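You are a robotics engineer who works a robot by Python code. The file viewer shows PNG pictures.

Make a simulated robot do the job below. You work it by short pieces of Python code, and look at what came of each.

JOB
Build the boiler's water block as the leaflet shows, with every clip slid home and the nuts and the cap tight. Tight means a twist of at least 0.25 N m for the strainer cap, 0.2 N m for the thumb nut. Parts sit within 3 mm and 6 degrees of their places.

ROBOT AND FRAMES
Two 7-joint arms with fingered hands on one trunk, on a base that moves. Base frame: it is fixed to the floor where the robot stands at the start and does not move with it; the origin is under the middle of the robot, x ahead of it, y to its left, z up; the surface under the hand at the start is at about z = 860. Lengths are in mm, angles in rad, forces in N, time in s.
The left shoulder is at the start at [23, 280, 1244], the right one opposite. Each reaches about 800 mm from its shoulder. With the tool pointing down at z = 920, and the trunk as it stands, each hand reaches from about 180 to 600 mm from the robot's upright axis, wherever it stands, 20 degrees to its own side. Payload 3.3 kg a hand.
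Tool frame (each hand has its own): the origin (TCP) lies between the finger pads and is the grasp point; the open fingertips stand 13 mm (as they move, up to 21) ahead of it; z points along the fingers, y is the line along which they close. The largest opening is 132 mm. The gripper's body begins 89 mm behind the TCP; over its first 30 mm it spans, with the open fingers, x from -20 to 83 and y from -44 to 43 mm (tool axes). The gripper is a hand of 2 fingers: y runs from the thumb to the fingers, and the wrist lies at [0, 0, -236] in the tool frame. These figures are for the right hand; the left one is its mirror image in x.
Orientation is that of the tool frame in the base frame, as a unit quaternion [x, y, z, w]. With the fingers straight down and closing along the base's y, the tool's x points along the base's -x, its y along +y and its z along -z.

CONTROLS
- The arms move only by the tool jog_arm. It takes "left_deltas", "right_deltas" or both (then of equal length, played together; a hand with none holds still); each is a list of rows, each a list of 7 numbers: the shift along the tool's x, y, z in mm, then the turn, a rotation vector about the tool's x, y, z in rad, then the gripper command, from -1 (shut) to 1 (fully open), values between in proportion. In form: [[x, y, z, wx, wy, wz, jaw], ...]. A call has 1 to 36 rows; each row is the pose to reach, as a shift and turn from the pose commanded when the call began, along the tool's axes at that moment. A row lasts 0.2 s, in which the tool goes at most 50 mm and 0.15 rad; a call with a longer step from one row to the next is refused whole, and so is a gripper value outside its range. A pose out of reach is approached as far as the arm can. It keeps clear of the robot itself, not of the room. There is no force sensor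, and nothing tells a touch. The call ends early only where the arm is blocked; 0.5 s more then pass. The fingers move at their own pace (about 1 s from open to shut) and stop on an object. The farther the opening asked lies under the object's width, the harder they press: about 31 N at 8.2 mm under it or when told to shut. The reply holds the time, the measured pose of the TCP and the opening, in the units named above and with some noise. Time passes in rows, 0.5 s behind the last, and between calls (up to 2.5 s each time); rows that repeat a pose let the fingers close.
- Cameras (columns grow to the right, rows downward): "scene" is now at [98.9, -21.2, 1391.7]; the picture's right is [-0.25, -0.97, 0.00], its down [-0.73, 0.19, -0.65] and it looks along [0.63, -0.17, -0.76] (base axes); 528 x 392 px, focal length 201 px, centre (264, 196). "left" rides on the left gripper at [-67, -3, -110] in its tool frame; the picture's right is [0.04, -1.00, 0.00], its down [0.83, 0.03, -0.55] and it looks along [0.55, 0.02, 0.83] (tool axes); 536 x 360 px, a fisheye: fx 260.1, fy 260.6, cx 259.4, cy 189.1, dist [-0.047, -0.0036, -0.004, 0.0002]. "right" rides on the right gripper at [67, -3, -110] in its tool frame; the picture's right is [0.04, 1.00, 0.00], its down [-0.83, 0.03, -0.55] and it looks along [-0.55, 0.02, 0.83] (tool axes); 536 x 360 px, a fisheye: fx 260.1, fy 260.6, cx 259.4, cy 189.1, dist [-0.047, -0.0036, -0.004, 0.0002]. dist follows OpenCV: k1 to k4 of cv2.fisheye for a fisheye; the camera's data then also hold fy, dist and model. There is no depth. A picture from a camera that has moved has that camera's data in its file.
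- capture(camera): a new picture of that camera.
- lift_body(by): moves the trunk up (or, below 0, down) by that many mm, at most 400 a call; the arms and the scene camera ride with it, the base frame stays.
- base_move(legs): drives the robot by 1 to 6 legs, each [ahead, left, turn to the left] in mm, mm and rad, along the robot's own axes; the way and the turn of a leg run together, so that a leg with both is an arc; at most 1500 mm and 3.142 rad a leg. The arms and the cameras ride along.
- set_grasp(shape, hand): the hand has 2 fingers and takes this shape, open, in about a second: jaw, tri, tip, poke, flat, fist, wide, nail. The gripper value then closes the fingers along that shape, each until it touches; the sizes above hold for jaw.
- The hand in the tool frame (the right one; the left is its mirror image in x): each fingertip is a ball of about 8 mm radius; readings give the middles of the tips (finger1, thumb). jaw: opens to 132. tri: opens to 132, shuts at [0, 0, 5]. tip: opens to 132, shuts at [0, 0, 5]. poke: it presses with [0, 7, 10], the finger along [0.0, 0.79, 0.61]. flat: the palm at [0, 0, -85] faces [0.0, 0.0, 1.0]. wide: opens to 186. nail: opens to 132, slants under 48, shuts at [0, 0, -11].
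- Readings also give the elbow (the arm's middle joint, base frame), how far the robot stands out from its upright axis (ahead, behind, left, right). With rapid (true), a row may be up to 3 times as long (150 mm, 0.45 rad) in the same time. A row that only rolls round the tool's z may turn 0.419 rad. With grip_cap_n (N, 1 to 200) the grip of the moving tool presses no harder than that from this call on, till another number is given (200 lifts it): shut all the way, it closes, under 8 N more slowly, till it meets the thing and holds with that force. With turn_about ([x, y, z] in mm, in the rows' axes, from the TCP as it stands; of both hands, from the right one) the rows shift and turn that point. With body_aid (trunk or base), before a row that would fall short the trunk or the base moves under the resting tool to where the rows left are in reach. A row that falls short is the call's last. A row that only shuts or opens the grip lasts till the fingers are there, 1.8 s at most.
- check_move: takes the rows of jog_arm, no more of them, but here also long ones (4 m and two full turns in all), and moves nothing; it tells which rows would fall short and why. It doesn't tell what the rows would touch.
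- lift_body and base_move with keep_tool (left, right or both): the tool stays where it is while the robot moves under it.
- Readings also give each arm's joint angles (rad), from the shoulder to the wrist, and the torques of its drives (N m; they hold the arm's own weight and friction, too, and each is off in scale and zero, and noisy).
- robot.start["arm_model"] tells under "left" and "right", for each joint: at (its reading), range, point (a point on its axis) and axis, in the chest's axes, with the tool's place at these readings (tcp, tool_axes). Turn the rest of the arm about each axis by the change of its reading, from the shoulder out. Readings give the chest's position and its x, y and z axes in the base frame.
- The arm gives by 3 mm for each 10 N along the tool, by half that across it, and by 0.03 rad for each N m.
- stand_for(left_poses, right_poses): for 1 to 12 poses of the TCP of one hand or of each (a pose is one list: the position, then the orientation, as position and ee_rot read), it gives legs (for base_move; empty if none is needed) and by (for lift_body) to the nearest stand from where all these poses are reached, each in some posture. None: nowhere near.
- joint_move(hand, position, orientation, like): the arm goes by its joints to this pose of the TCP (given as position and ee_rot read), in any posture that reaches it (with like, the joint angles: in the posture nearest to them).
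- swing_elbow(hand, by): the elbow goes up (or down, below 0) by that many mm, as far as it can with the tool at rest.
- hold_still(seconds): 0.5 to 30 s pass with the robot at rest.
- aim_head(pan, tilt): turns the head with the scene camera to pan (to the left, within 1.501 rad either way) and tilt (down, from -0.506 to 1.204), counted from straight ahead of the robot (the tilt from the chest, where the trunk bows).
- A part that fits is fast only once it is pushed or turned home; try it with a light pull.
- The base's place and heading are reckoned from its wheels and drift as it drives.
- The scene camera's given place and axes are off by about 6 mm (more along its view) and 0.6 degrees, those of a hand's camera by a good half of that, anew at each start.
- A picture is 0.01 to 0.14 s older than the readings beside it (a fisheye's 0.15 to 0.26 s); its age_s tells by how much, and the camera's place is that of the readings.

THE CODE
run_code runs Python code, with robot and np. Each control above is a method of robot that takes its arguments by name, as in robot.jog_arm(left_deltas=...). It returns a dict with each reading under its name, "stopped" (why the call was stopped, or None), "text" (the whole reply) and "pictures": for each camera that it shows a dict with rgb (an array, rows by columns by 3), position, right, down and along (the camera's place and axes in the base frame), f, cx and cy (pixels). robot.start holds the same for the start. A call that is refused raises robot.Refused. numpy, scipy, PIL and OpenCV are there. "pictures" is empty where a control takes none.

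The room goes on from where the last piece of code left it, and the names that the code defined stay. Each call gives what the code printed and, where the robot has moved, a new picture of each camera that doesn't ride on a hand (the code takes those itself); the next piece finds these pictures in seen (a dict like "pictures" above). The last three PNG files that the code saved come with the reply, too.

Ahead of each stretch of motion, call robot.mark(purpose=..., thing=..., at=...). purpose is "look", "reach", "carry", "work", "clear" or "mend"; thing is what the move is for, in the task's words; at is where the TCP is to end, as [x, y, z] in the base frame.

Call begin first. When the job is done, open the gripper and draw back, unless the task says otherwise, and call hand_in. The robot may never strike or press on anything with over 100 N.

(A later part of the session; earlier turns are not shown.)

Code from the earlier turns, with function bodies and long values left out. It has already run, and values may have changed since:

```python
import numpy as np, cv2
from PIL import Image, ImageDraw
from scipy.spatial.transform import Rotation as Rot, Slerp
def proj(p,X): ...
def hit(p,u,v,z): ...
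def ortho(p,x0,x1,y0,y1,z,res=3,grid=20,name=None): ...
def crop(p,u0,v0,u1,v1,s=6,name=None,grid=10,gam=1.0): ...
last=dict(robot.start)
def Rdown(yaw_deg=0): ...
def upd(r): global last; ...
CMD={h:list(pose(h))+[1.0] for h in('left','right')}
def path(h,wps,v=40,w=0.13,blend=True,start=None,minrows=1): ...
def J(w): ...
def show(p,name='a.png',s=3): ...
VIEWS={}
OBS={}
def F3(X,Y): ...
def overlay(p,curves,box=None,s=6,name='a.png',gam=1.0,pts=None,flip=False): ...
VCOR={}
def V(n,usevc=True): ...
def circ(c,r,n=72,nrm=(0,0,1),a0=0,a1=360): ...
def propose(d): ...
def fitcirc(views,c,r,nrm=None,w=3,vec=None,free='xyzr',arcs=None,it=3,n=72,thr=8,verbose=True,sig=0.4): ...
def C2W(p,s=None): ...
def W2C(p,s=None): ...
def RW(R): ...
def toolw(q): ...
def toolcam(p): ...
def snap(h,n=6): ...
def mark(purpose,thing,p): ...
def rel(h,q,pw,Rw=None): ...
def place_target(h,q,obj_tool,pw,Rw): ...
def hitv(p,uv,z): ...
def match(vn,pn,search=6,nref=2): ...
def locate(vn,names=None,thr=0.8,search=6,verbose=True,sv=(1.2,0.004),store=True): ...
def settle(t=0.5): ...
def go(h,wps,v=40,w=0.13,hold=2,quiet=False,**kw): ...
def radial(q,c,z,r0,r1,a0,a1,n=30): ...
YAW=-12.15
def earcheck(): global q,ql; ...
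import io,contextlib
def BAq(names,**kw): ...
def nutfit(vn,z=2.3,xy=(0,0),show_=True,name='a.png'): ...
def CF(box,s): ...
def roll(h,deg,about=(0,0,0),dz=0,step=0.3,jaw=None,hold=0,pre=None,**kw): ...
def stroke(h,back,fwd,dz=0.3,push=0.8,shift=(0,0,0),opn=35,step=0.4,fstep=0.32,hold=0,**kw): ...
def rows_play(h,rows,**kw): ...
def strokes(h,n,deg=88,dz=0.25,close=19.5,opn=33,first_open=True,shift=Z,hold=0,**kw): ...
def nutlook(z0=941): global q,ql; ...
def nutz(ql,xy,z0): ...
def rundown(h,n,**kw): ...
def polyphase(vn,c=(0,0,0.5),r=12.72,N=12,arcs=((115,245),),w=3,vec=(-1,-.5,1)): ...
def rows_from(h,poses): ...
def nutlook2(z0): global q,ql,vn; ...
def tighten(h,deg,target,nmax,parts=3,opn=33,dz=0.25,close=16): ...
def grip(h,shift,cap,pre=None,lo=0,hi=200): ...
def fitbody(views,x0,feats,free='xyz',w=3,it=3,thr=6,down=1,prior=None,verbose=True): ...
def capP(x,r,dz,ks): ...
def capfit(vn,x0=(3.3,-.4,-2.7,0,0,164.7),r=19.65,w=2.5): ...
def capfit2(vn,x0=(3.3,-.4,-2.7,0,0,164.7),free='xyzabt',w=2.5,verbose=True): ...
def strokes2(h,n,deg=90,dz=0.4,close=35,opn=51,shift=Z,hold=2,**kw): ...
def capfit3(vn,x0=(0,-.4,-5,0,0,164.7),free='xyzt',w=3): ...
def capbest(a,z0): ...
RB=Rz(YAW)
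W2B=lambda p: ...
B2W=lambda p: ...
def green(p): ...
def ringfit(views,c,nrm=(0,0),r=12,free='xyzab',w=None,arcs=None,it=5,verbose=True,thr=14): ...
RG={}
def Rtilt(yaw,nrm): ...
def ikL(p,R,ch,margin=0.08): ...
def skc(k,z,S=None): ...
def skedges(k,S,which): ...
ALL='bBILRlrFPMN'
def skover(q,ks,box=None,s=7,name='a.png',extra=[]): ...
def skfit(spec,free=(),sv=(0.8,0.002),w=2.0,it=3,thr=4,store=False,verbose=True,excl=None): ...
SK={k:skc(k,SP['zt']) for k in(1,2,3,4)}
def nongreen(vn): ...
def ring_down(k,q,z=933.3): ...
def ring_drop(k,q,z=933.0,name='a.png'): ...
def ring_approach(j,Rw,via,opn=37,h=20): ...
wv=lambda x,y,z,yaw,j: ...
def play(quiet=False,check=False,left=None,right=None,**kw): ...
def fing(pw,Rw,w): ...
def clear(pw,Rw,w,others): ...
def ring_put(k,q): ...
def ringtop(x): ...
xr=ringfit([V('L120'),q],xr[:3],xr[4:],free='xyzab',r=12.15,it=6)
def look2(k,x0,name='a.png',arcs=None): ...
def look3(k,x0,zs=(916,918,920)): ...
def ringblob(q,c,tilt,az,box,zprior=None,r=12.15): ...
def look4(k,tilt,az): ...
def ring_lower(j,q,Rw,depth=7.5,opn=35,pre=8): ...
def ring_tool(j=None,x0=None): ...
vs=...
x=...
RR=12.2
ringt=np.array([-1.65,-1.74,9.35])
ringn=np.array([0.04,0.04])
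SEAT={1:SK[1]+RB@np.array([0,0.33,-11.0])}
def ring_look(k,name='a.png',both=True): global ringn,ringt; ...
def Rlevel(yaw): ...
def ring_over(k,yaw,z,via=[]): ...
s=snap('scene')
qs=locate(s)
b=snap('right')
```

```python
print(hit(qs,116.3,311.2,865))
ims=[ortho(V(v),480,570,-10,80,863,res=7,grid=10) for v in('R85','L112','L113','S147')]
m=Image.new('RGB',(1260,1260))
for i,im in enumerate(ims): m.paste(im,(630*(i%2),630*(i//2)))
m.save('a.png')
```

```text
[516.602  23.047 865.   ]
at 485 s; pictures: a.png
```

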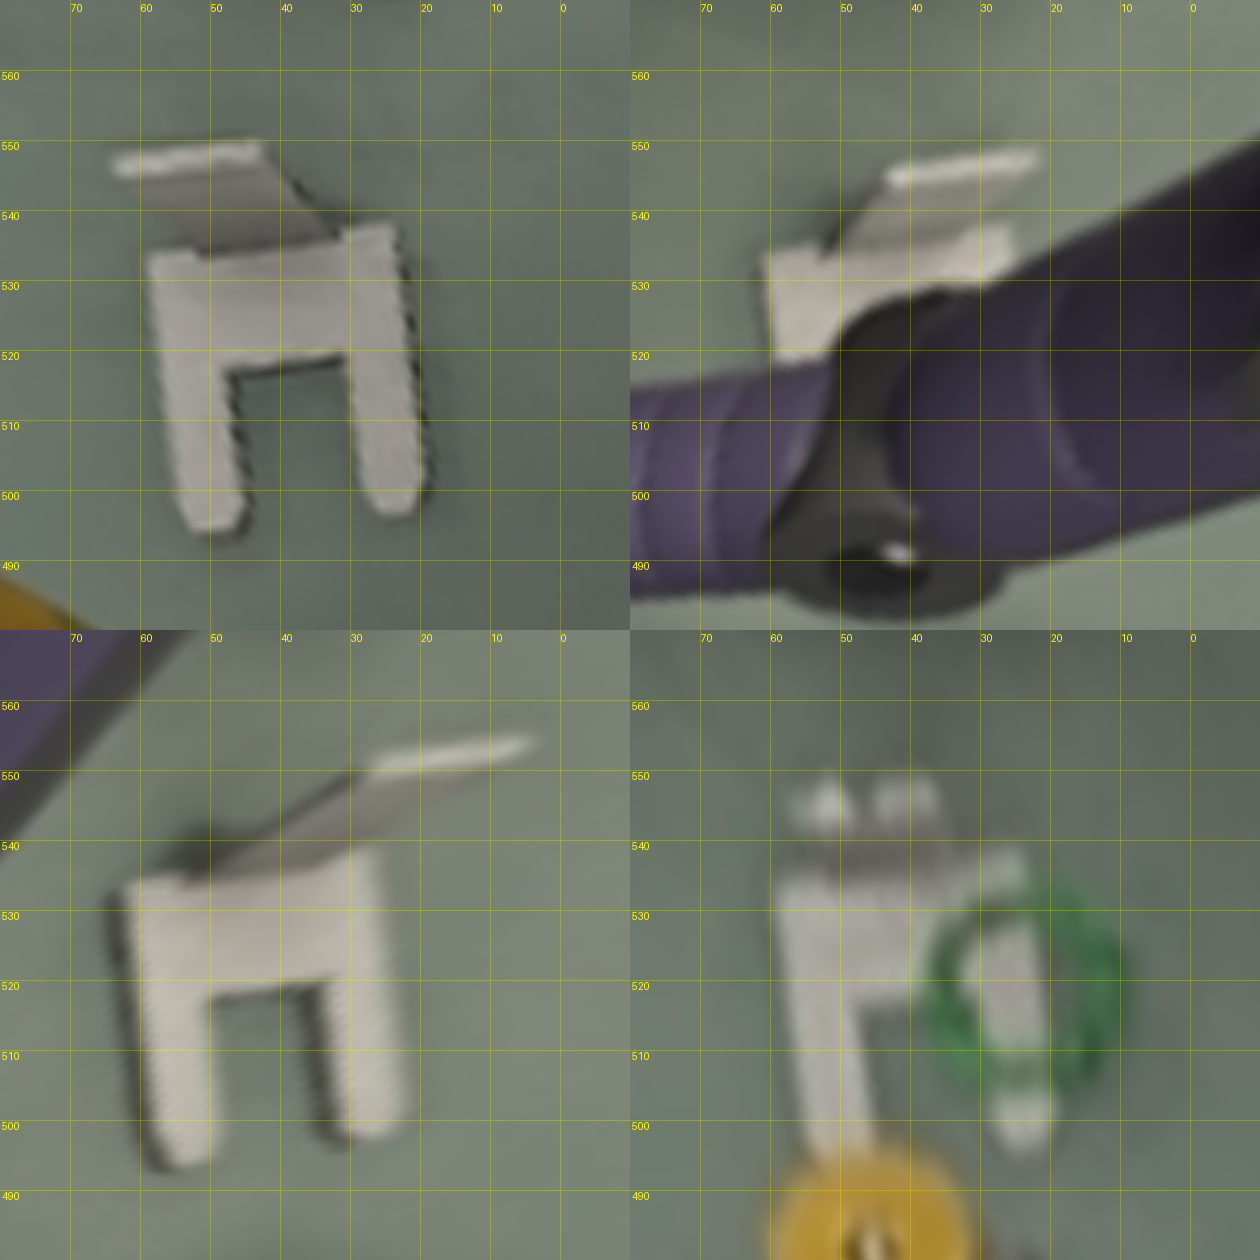

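```python
mark('mend','green O-ring',W2C([517,23,878]))
wps=[wv(350,-135,975,128,J(20)),wv(440,-70,975,160,J(40)),wv(512,15,935,184,J(60))]
play(left=path('left',wps+[wv(517,23,875,186,J(60))]),check=True)
go('left',wps,hold=0)
r=robot.set_grasp(shape='nail',hand='left');upd(r);print(r['left_fingertips'],r['left_width']);CMD['left'][2]=1
go('left',[wv(517,23,900,186,J(38))],v=12,hold=3);print(last['left_fingertips'])
a=snap('left');q=locate(a);show(q,'a.png');print(toolw(q)[0])
```

```text
every row is in reach
left fingertips at the last pose, as now bent (base frame): [[519.0, 16.0, 871.0], [518.0, 29.0, 871.0]]
t=488.4 stopped=None
 left p=[512.   12.8 935.7] err=[-1.8 -0.   0.7] rot_err=[-0.004  0.002 -0.003] w=59.5 q=[ 1.53  0.87 -2.07  1.88 -1.06 -0.19  1.64]
[[0.3, 72.4, 6.0], [0.4, -73.6, 5.2]] 126.6
t=491.6 stopped=None
 left p=[518.7  20.8 901. ] err=[-0.1 -0.   1. ] rot_err=[-0.     0.006 -0.002] w=43.5 q=[ 1.43  0.86 -2.08  1.78 -0.97 -0.21  1.58]
[[-0.3, 25.8, -11.0], [0.0, -33.7, -5.9]]
pic-reading [-1.  -1.8  0.1]
L149
too few {}
[516.42   22.08  901.074]
at 492 s; pictures: scene, a.png
```

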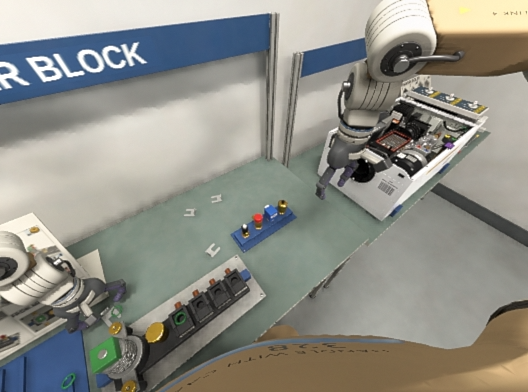

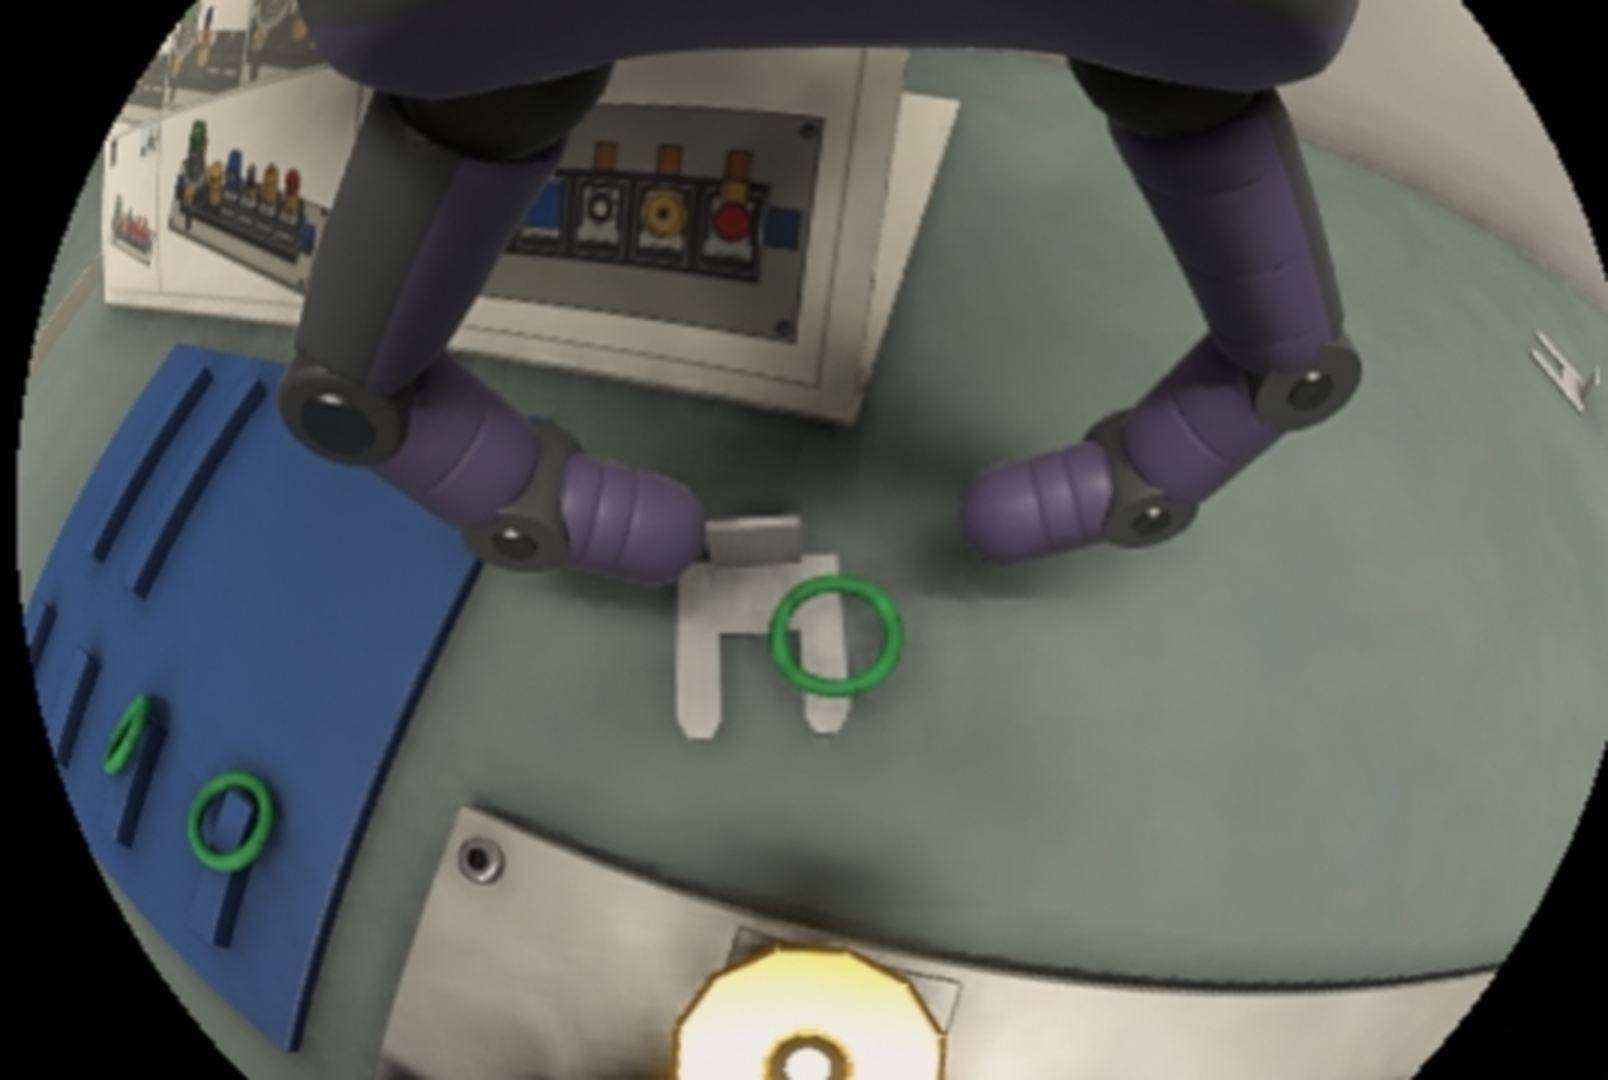

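```python
a=snap('left');print(last['left_fingertips']);
OBS[(a,'scrFL')]=F3(480,860);OBS[(a,'studF')]=F3(808,1066)
q=locate(a,names=['scrFL','studF']);tp,tR=toolw(q);print(tp)
x=ringfit([q],[517,23,865],free='xyzab',r=RR);x=ringfit([q],[517,23,865],free='xy',r=RR)
crop(q,130,110,400,230,s=6,grid=0,gam=0.7).rotate(180).save('a.png')
s=snap('scene');crop(V(s),50,260,150,345,s=12,grid=0,gam=0.7).save('b.png')
b=snap('right');u=proj(V(b),[517,23,890]).round().astype(int);print(u);crop(V(b),u[0]-45,u[1]-40,536,u[1]+40,s=12,grid=0,gam=0.7).rotate(180).save('c.png')
```

```text
pic-reading [-1.  -1.8  0.1]
L150
[[-0.3, 25.8, -11.0], [0.0, -33.7, -5.9]]
L150 corr [ 0.2  1.6 -0.3] [-0.2 -0.7 -1. ] scrFL:0.1 studF:0.0
[516.718  23.607 900.83 ]
ring [518.72  23.55 863.72  12.2 ] [-0.015  0.019] tilt 1.4 n [60] med 0.1
ring [518.16  23.52 865.    12.2 ] [0. 0.] tilt 0.0 n [60] med 0.13
S151
pic-reading [-1.5 -2.6  0.5]
R152
[485 198]
at 492 s; pictures: a.png, b.png, c.png
```

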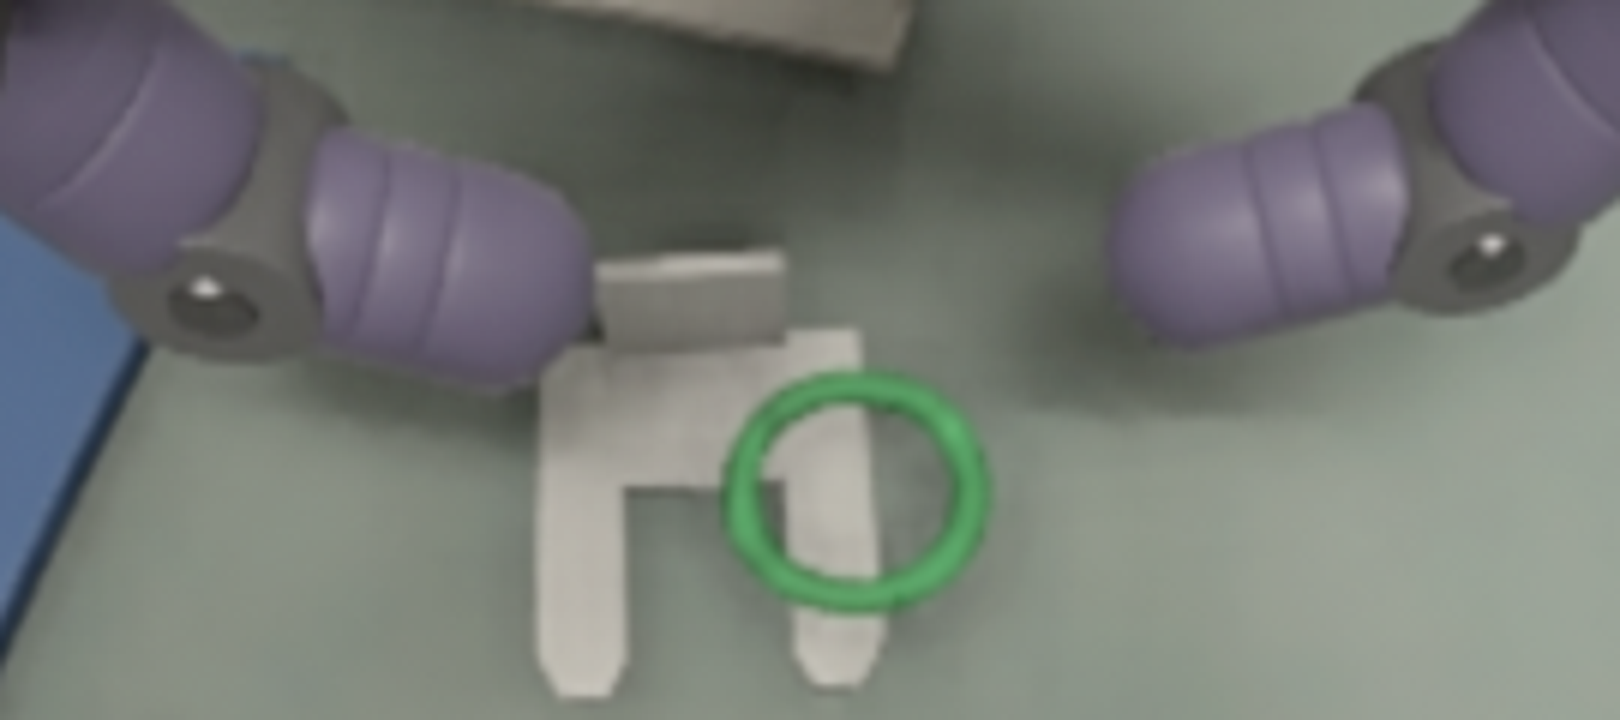

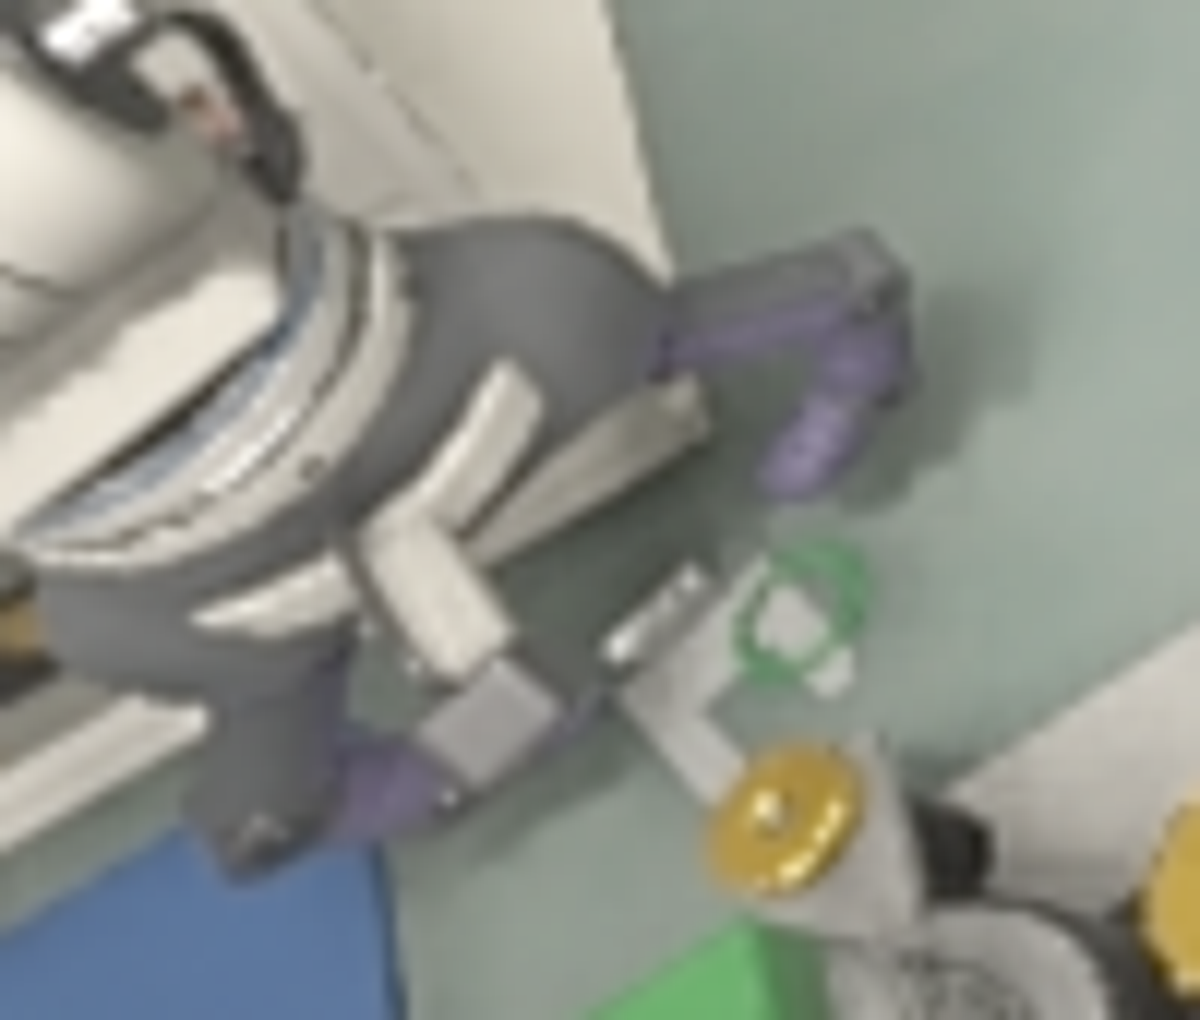

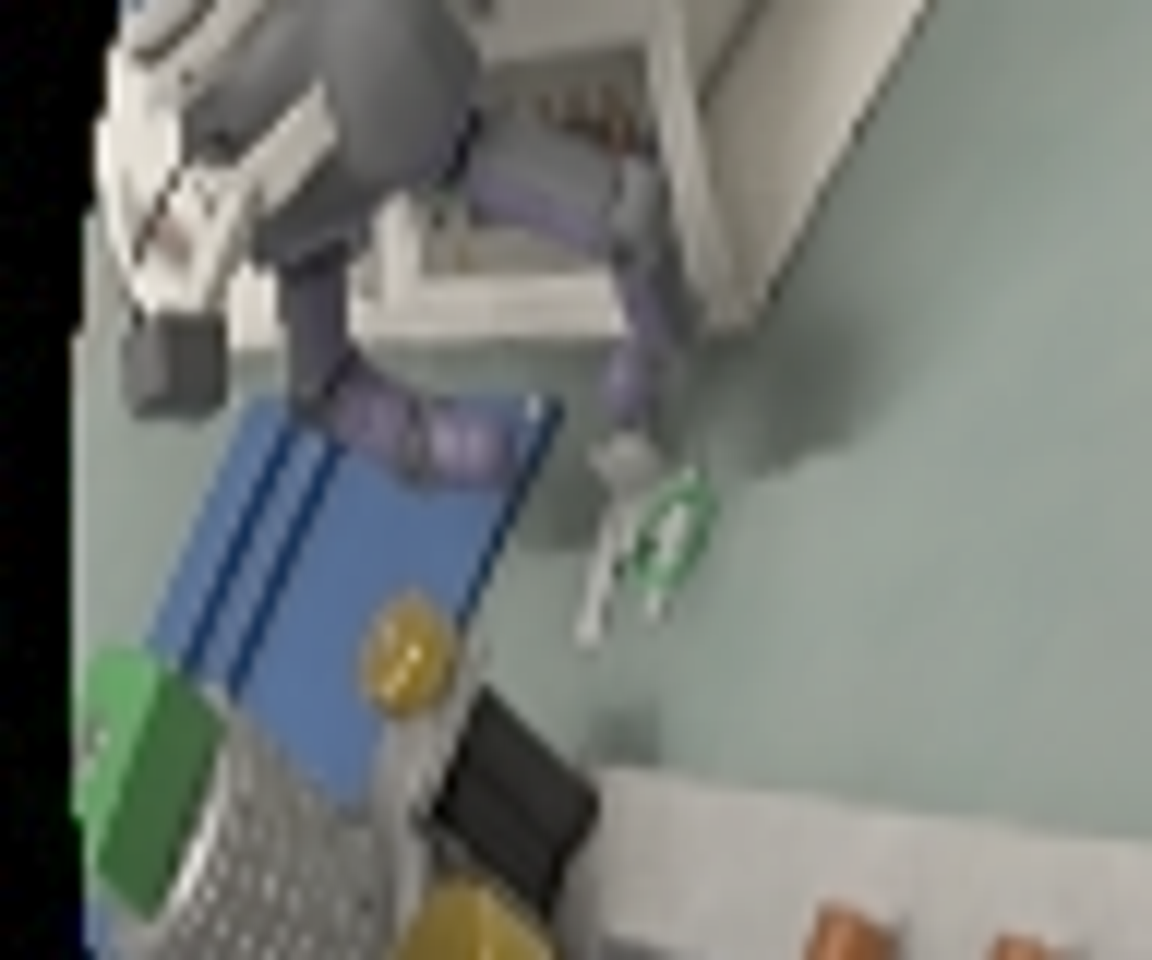

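```python
p,R=rel('left',q,[517.8,23.5,872],Rdown(186))
go('left',[(p+[0,0,8],R,J(38)),(p,R,J(38))],v=10,hold=2)
print(last['left_fingertips'],last['left_width'])
a=snap('left');VCOR[a]=VCOR['L150'].copy();q=locate(a,names=['scrFL','studF']);tp,tR=toolw(q);print(tp)
qt=toolcam(VIEWS[a]);x=ringfit([qt],tR.T@(np.array([518.3,23.5,864.8])-tp),free='xyzab',r=RR,arcs=[[(-75,75),(105,255)]])
overlay(qt,[proj(qt,circ(x[:3],RR,40,(x[4],x[5],1))),proj(qt,np.array(last['left_fingertips']))],box=(150,110,370,230),s=7,name='a.png',flip=True,gam=0.7);
```

```text
t=493.1 stopped=None
 left p=[520.6  21.  873.5] err=[0.7 0.3 2.3] rot_err=[-0.001  0.004  0.004] w=38.4 q=[ 1.36  0.81 -2.12  1.69 -0.88 -0.22  1.54]
[[-0.6, 27.3, -11.5], [-0.1, -26.8, -11.3]] 38.4
pic-reading [-0.8 -2.8 -1.1]
L153
too few {'scrFL': array([400.905,  81.198])}
[518.698  23.317 872.708]
ring [ 0.05 -0.45  7.35 12.2 ] [-0.003  0.018] tilt 1.1 n [50] med 0.07
at 493 s; pictures: scene, a.png
```

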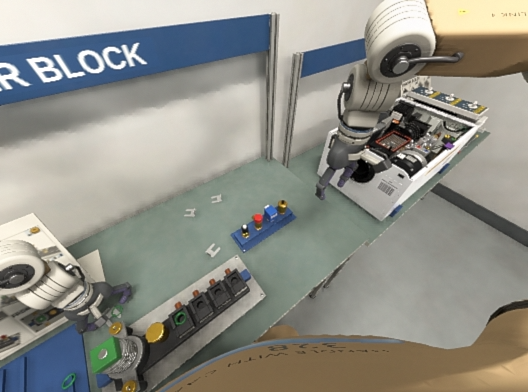

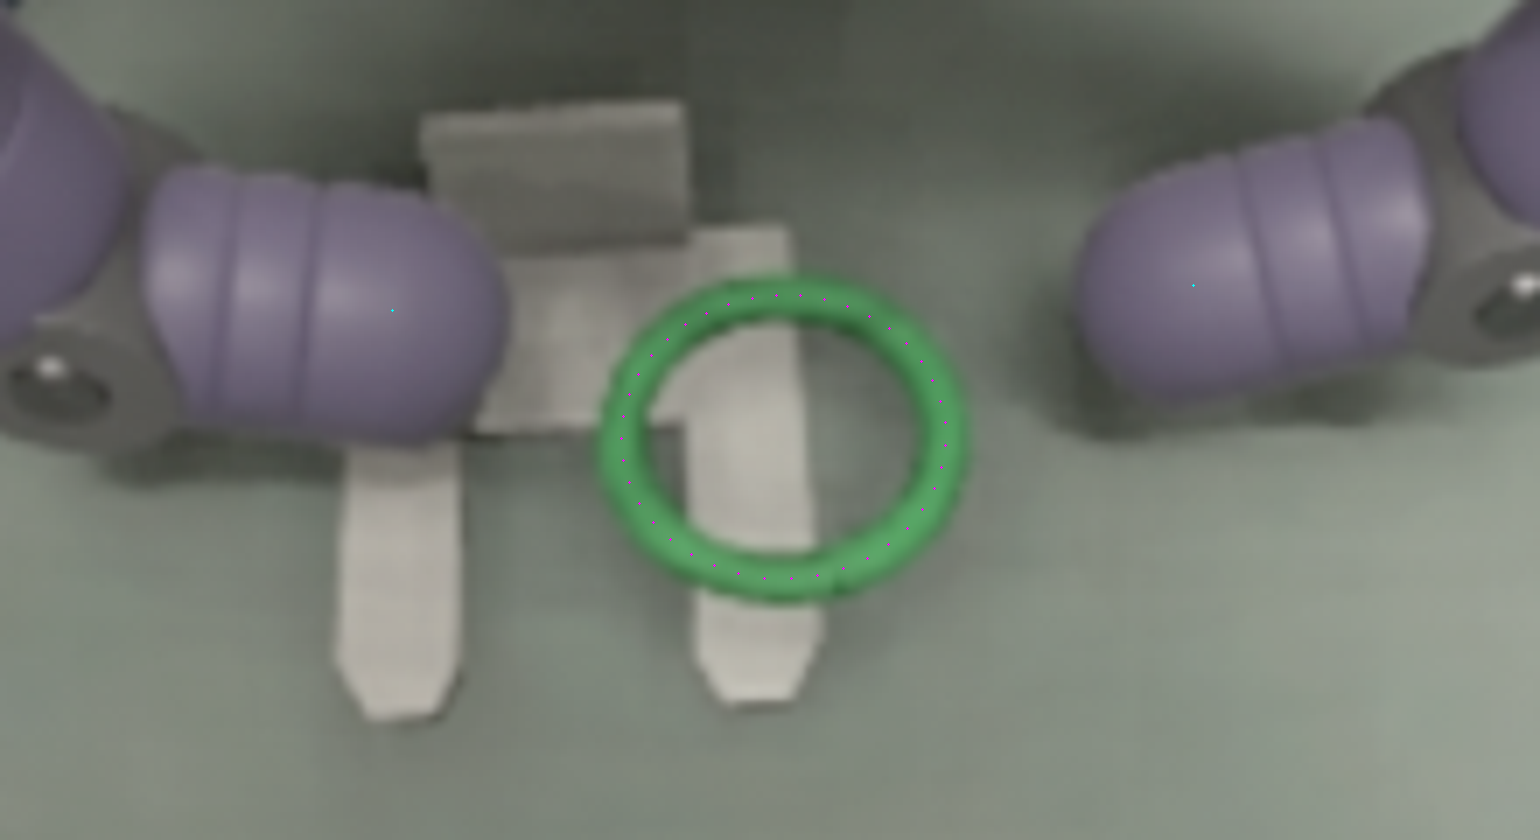

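```python
p1,R1,j1=CMD['left']
def nail_look(x0,name='a.png'):
    a=snap('left');qt=toolcam(VIEWS[a]);x=ringfit([qt],x0[:3],x0[4:],free='xyzab',r=RR,arcs=[[(-70,70),(110,250)]])
    print(last['left_fingertips'],last['left_joint torques'])
    overlay(qt,[proj(qt,circ(x[:3],RR,40,(x[4],x[5],1))),proj(qt,np.array(last['left_fingertips']))],box=(150,120,370,240),s=7,name=name,flip=True,gam=0.7);return x
play(left=[[p1+R1@np.array([0,-0.3,z]),R1,j1] for z in(3,6.5,9.5,11.5,12.5,12.5,12.5)])
x[2]-=11.5;x=nail_look(x)
```

```text
t=494.6 stopped=None
 left p=[519.6  19.8 859.6] err=[-0.3 -1.2  0.9] rot_err=[-0.001  0.004  0.004] w=38.4 q=[ 1.32  0.79 -2.12  1.64 -0.85 -0.22  1.52]
pic-reading [ 1.3 -0.1 -0.5]
L154
ring [-0.01  0.05 -4.62 12.2 ] [0.003 0.012] tilt 0.7 n [46] med 0.06
[[-0.6, 27.3, -11.5], [-0.1, -26.8, -11.3]] [11.25, 0.83, 4.92, 1.52, -0.09, -0.05, 0.07]
at 495 s; pictures: scene, a.png
```

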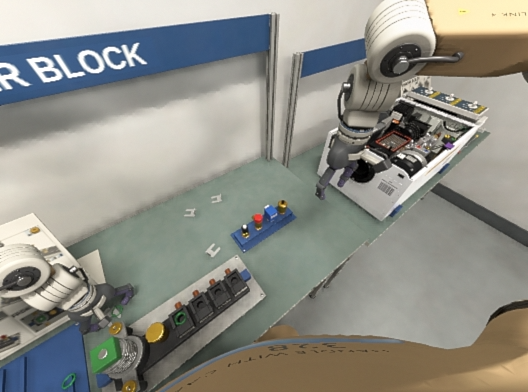

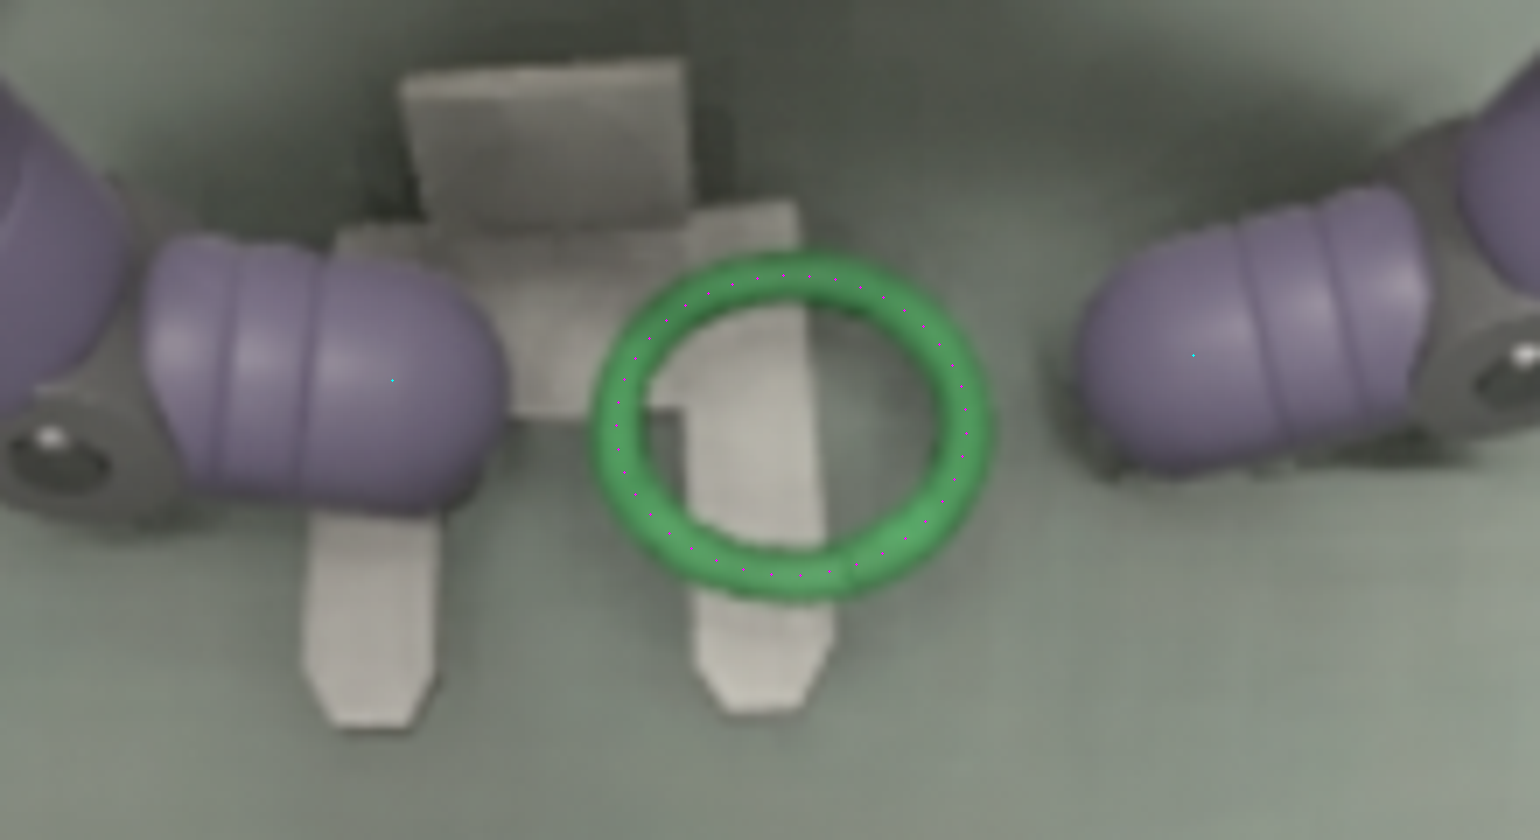

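```python
p1,R1,j1=CMD['left'];p2=p1+R1@np.array([0,0,1.5])
play(left=[[p2,R1,j1]]*2+[[p2,R1,-1]]*2,grip_cap_n=5)
x=nail_look(x);print(last['left_width'])
```

```text
t=496.6 stopped=None
 left p=[519.5  20.4 859.7] err=[-0.4 -0.6  2.5] rot_err=[-0.001  0.004  0.004] w=22.3 q=[ 1.32  0.79 -2.12  1.64 -0.85 -0.22  1.52]
pic-reading [-0.4 -2.1 -1.7]
L155
ring [ 1.23 -1.6  -5.31 12.2 ] [ 0.018 -0.125] tilt 7.2 n [46] med 0.11
[[-0.3, 16.4, -11.3], [0.3, -21.3, -12.1]] [10.65, 1.74, 4.5, 1.42, -0.2, -0.02, 0.1]
22.3
at 497 s; pictures: scene, a.png
```

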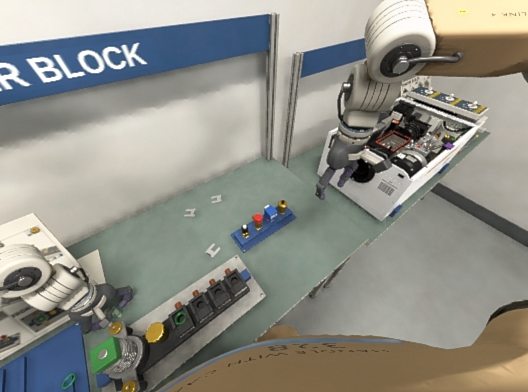

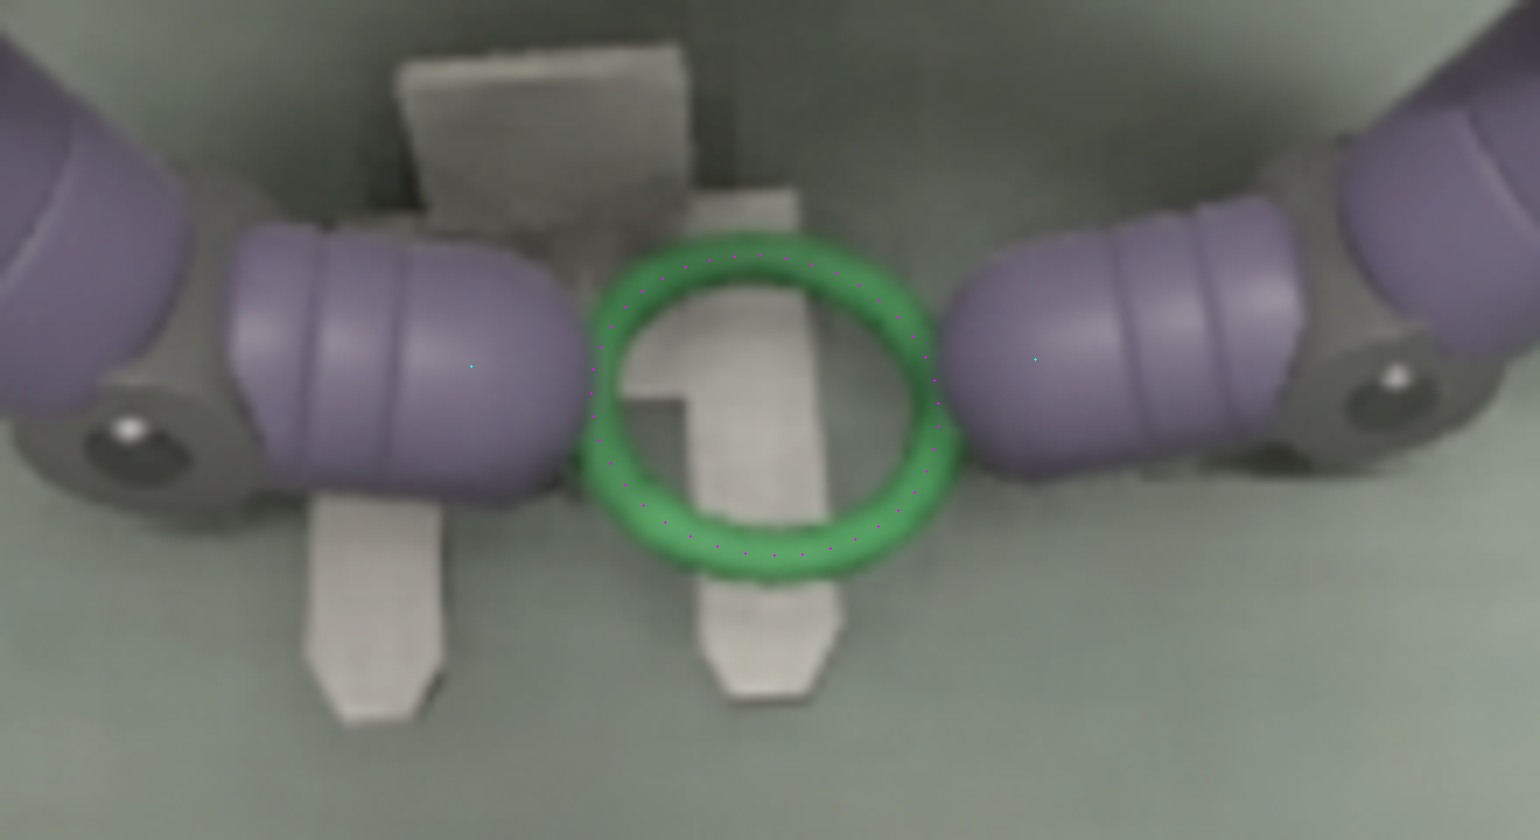

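```python
p1,R1,j1=CMD['left']
play(left=[[p1+[0,0,z],R1,-1] for z in(8,16,16,16)])
x=nail_look(x);print(last['left_width'])
```

```text
t=497.5 stopped=None
 left p=[517.6  21.3 875.3] err=[-2.3  0.3  2.1] rot_err=[-0.003  0.004  0.004] w=21.5 q=[ 1.36  0.82 -2.1   1.7  -0.89 -0.23  1.54]
pic-reading [ 1.8 -2.6 -1.8]
L156
ring [ 1.13 -1.51 -4.74 12.2 ] [ 0.094 -0.147] tilt 9.9 n [46] med 0.09
[[-0.3, 16.4, -11.3], [0.3, -21.3, -12.1]] [10.85, 0.35, 4.94, 1.12, -0.18, 0.02, 0.09]
21.5
at 498 s; pictures: scene, a.png
```

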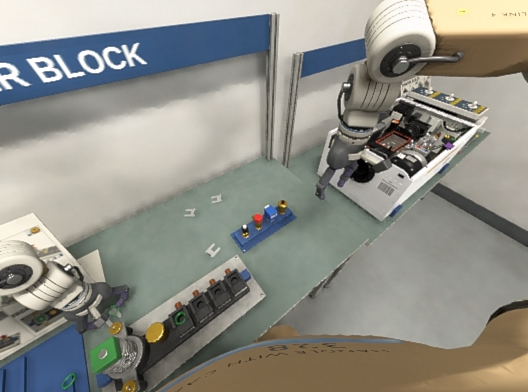

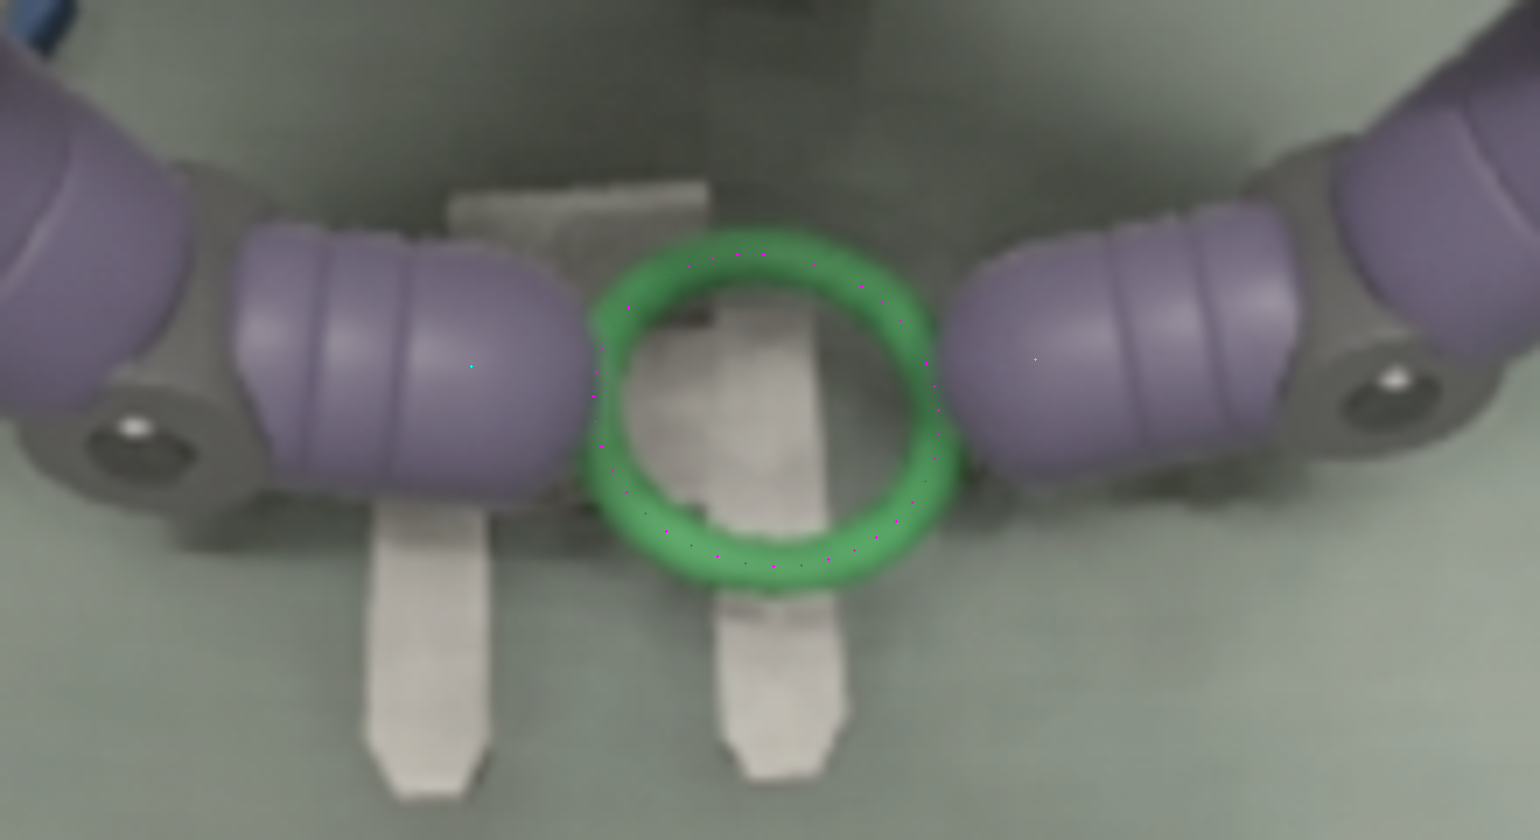

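```python
settle(2.0)
x=nail_look(x);print(last['left_width'])
```

```text
pic-reading [ 1.8 -2.5 -1.8]
L157
ring [ 1.07 -1.52 -4.83 12.2 ] [ 0.091 -0.149] tilt 9.9 n [46] med 0.07
[[-0.3, 16.4, -11.3], [0.3, -21.3, -12.1]] [11.13, 0.76, 5.16, 1.29, -0.09, -0.04, 0.04]
21.5
at 500 s; pictures: scene, a.png
```

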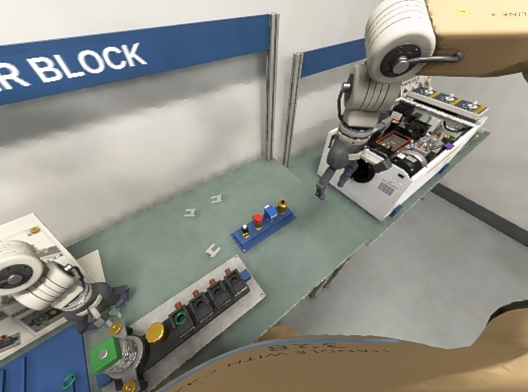

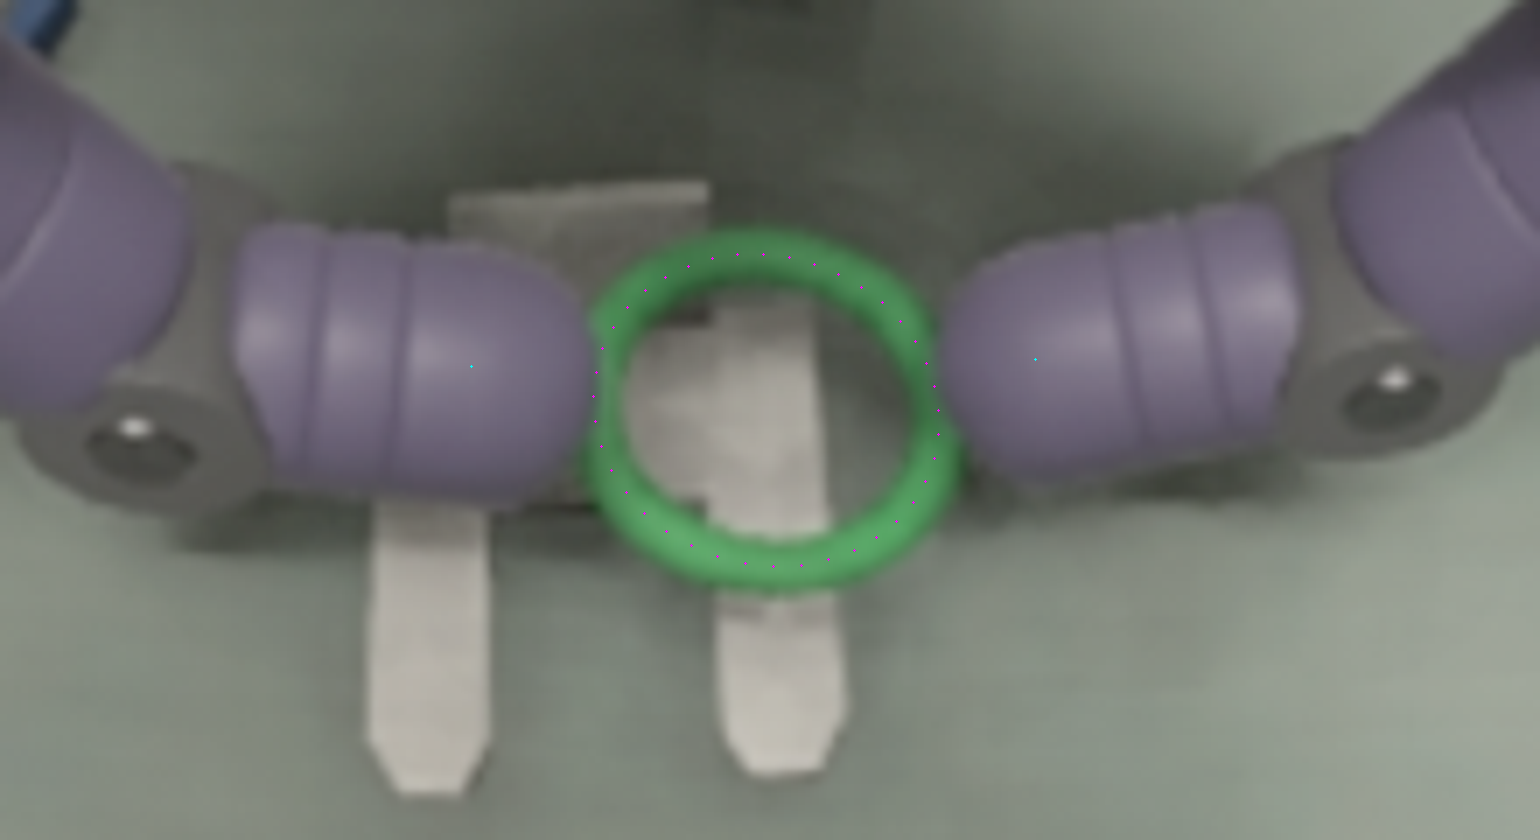

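```python
ringt=x[:3].copy();ringn=x[4:].copy()
def Rlevel(yaw,fx=1,fy=1):
    n=np.r_[ringn*[fx,fy],1.];n/=np.linalg.norm(n);ax=np.cross(n,[0,0,1.]);return Rdown(yaw)@Rot.from_rotvec(ax).as_matrix()
def ring_over(k,Rw,z,via=[],v=40):
    pw=np.r_[SK[k][:2],z]-Rw@ringt
    wps=via+[(W2C(pw+[8,8,15]),RW(Rw),-1),(W2C(pw),RW(Rw),-1)]
    play(left=path('left',wps),check=True)
    go('left',wps,v=v,hold=3)
    return ring_look(k)
mark('carry','green O-ring',W2C(np.r_[SK[2][:2],922]))
q=ring_over(2,Rlevel(YAW+135,1,0),937,via=[wv(510,10,905,182,-1),wv(440,-90,955,140,-1)],v=28)
```

```text
every row is in reach
left fingertips at the last pose, as now bent (base frame): [[322.0, -156.0, 945.0], [354.0, -135.0, 946.0]]
t=503.6 stopped=None
 left p=[ 335.8 -145.4  933.5] err=[0.2 0.5 1.2] rot_err=[0.002 0.002 0.002] w=21.1 q=[ 1.49  0.08 -2.03  1.82 -1.16 -0.11  1.32]
pic-reading [-0.8 -0.7  0.3]
L158
{}
L158 [ 0.2 -0.3 -0.1] [-0.1  0.  -0.1] n 139
med px 0.27
ring [ 2.23 -1.39 -2.29 12.2 ] [ 0.126 -0.063] tilt 8.0 n [50] med 0.14
ring - socket (block axes) [ 0.65 -1.   12.02] tilt 4.0
 seated ring 1 seen at [-0.05 -0.   -0.04]
at 504 s; pictures: scene, a.png
```

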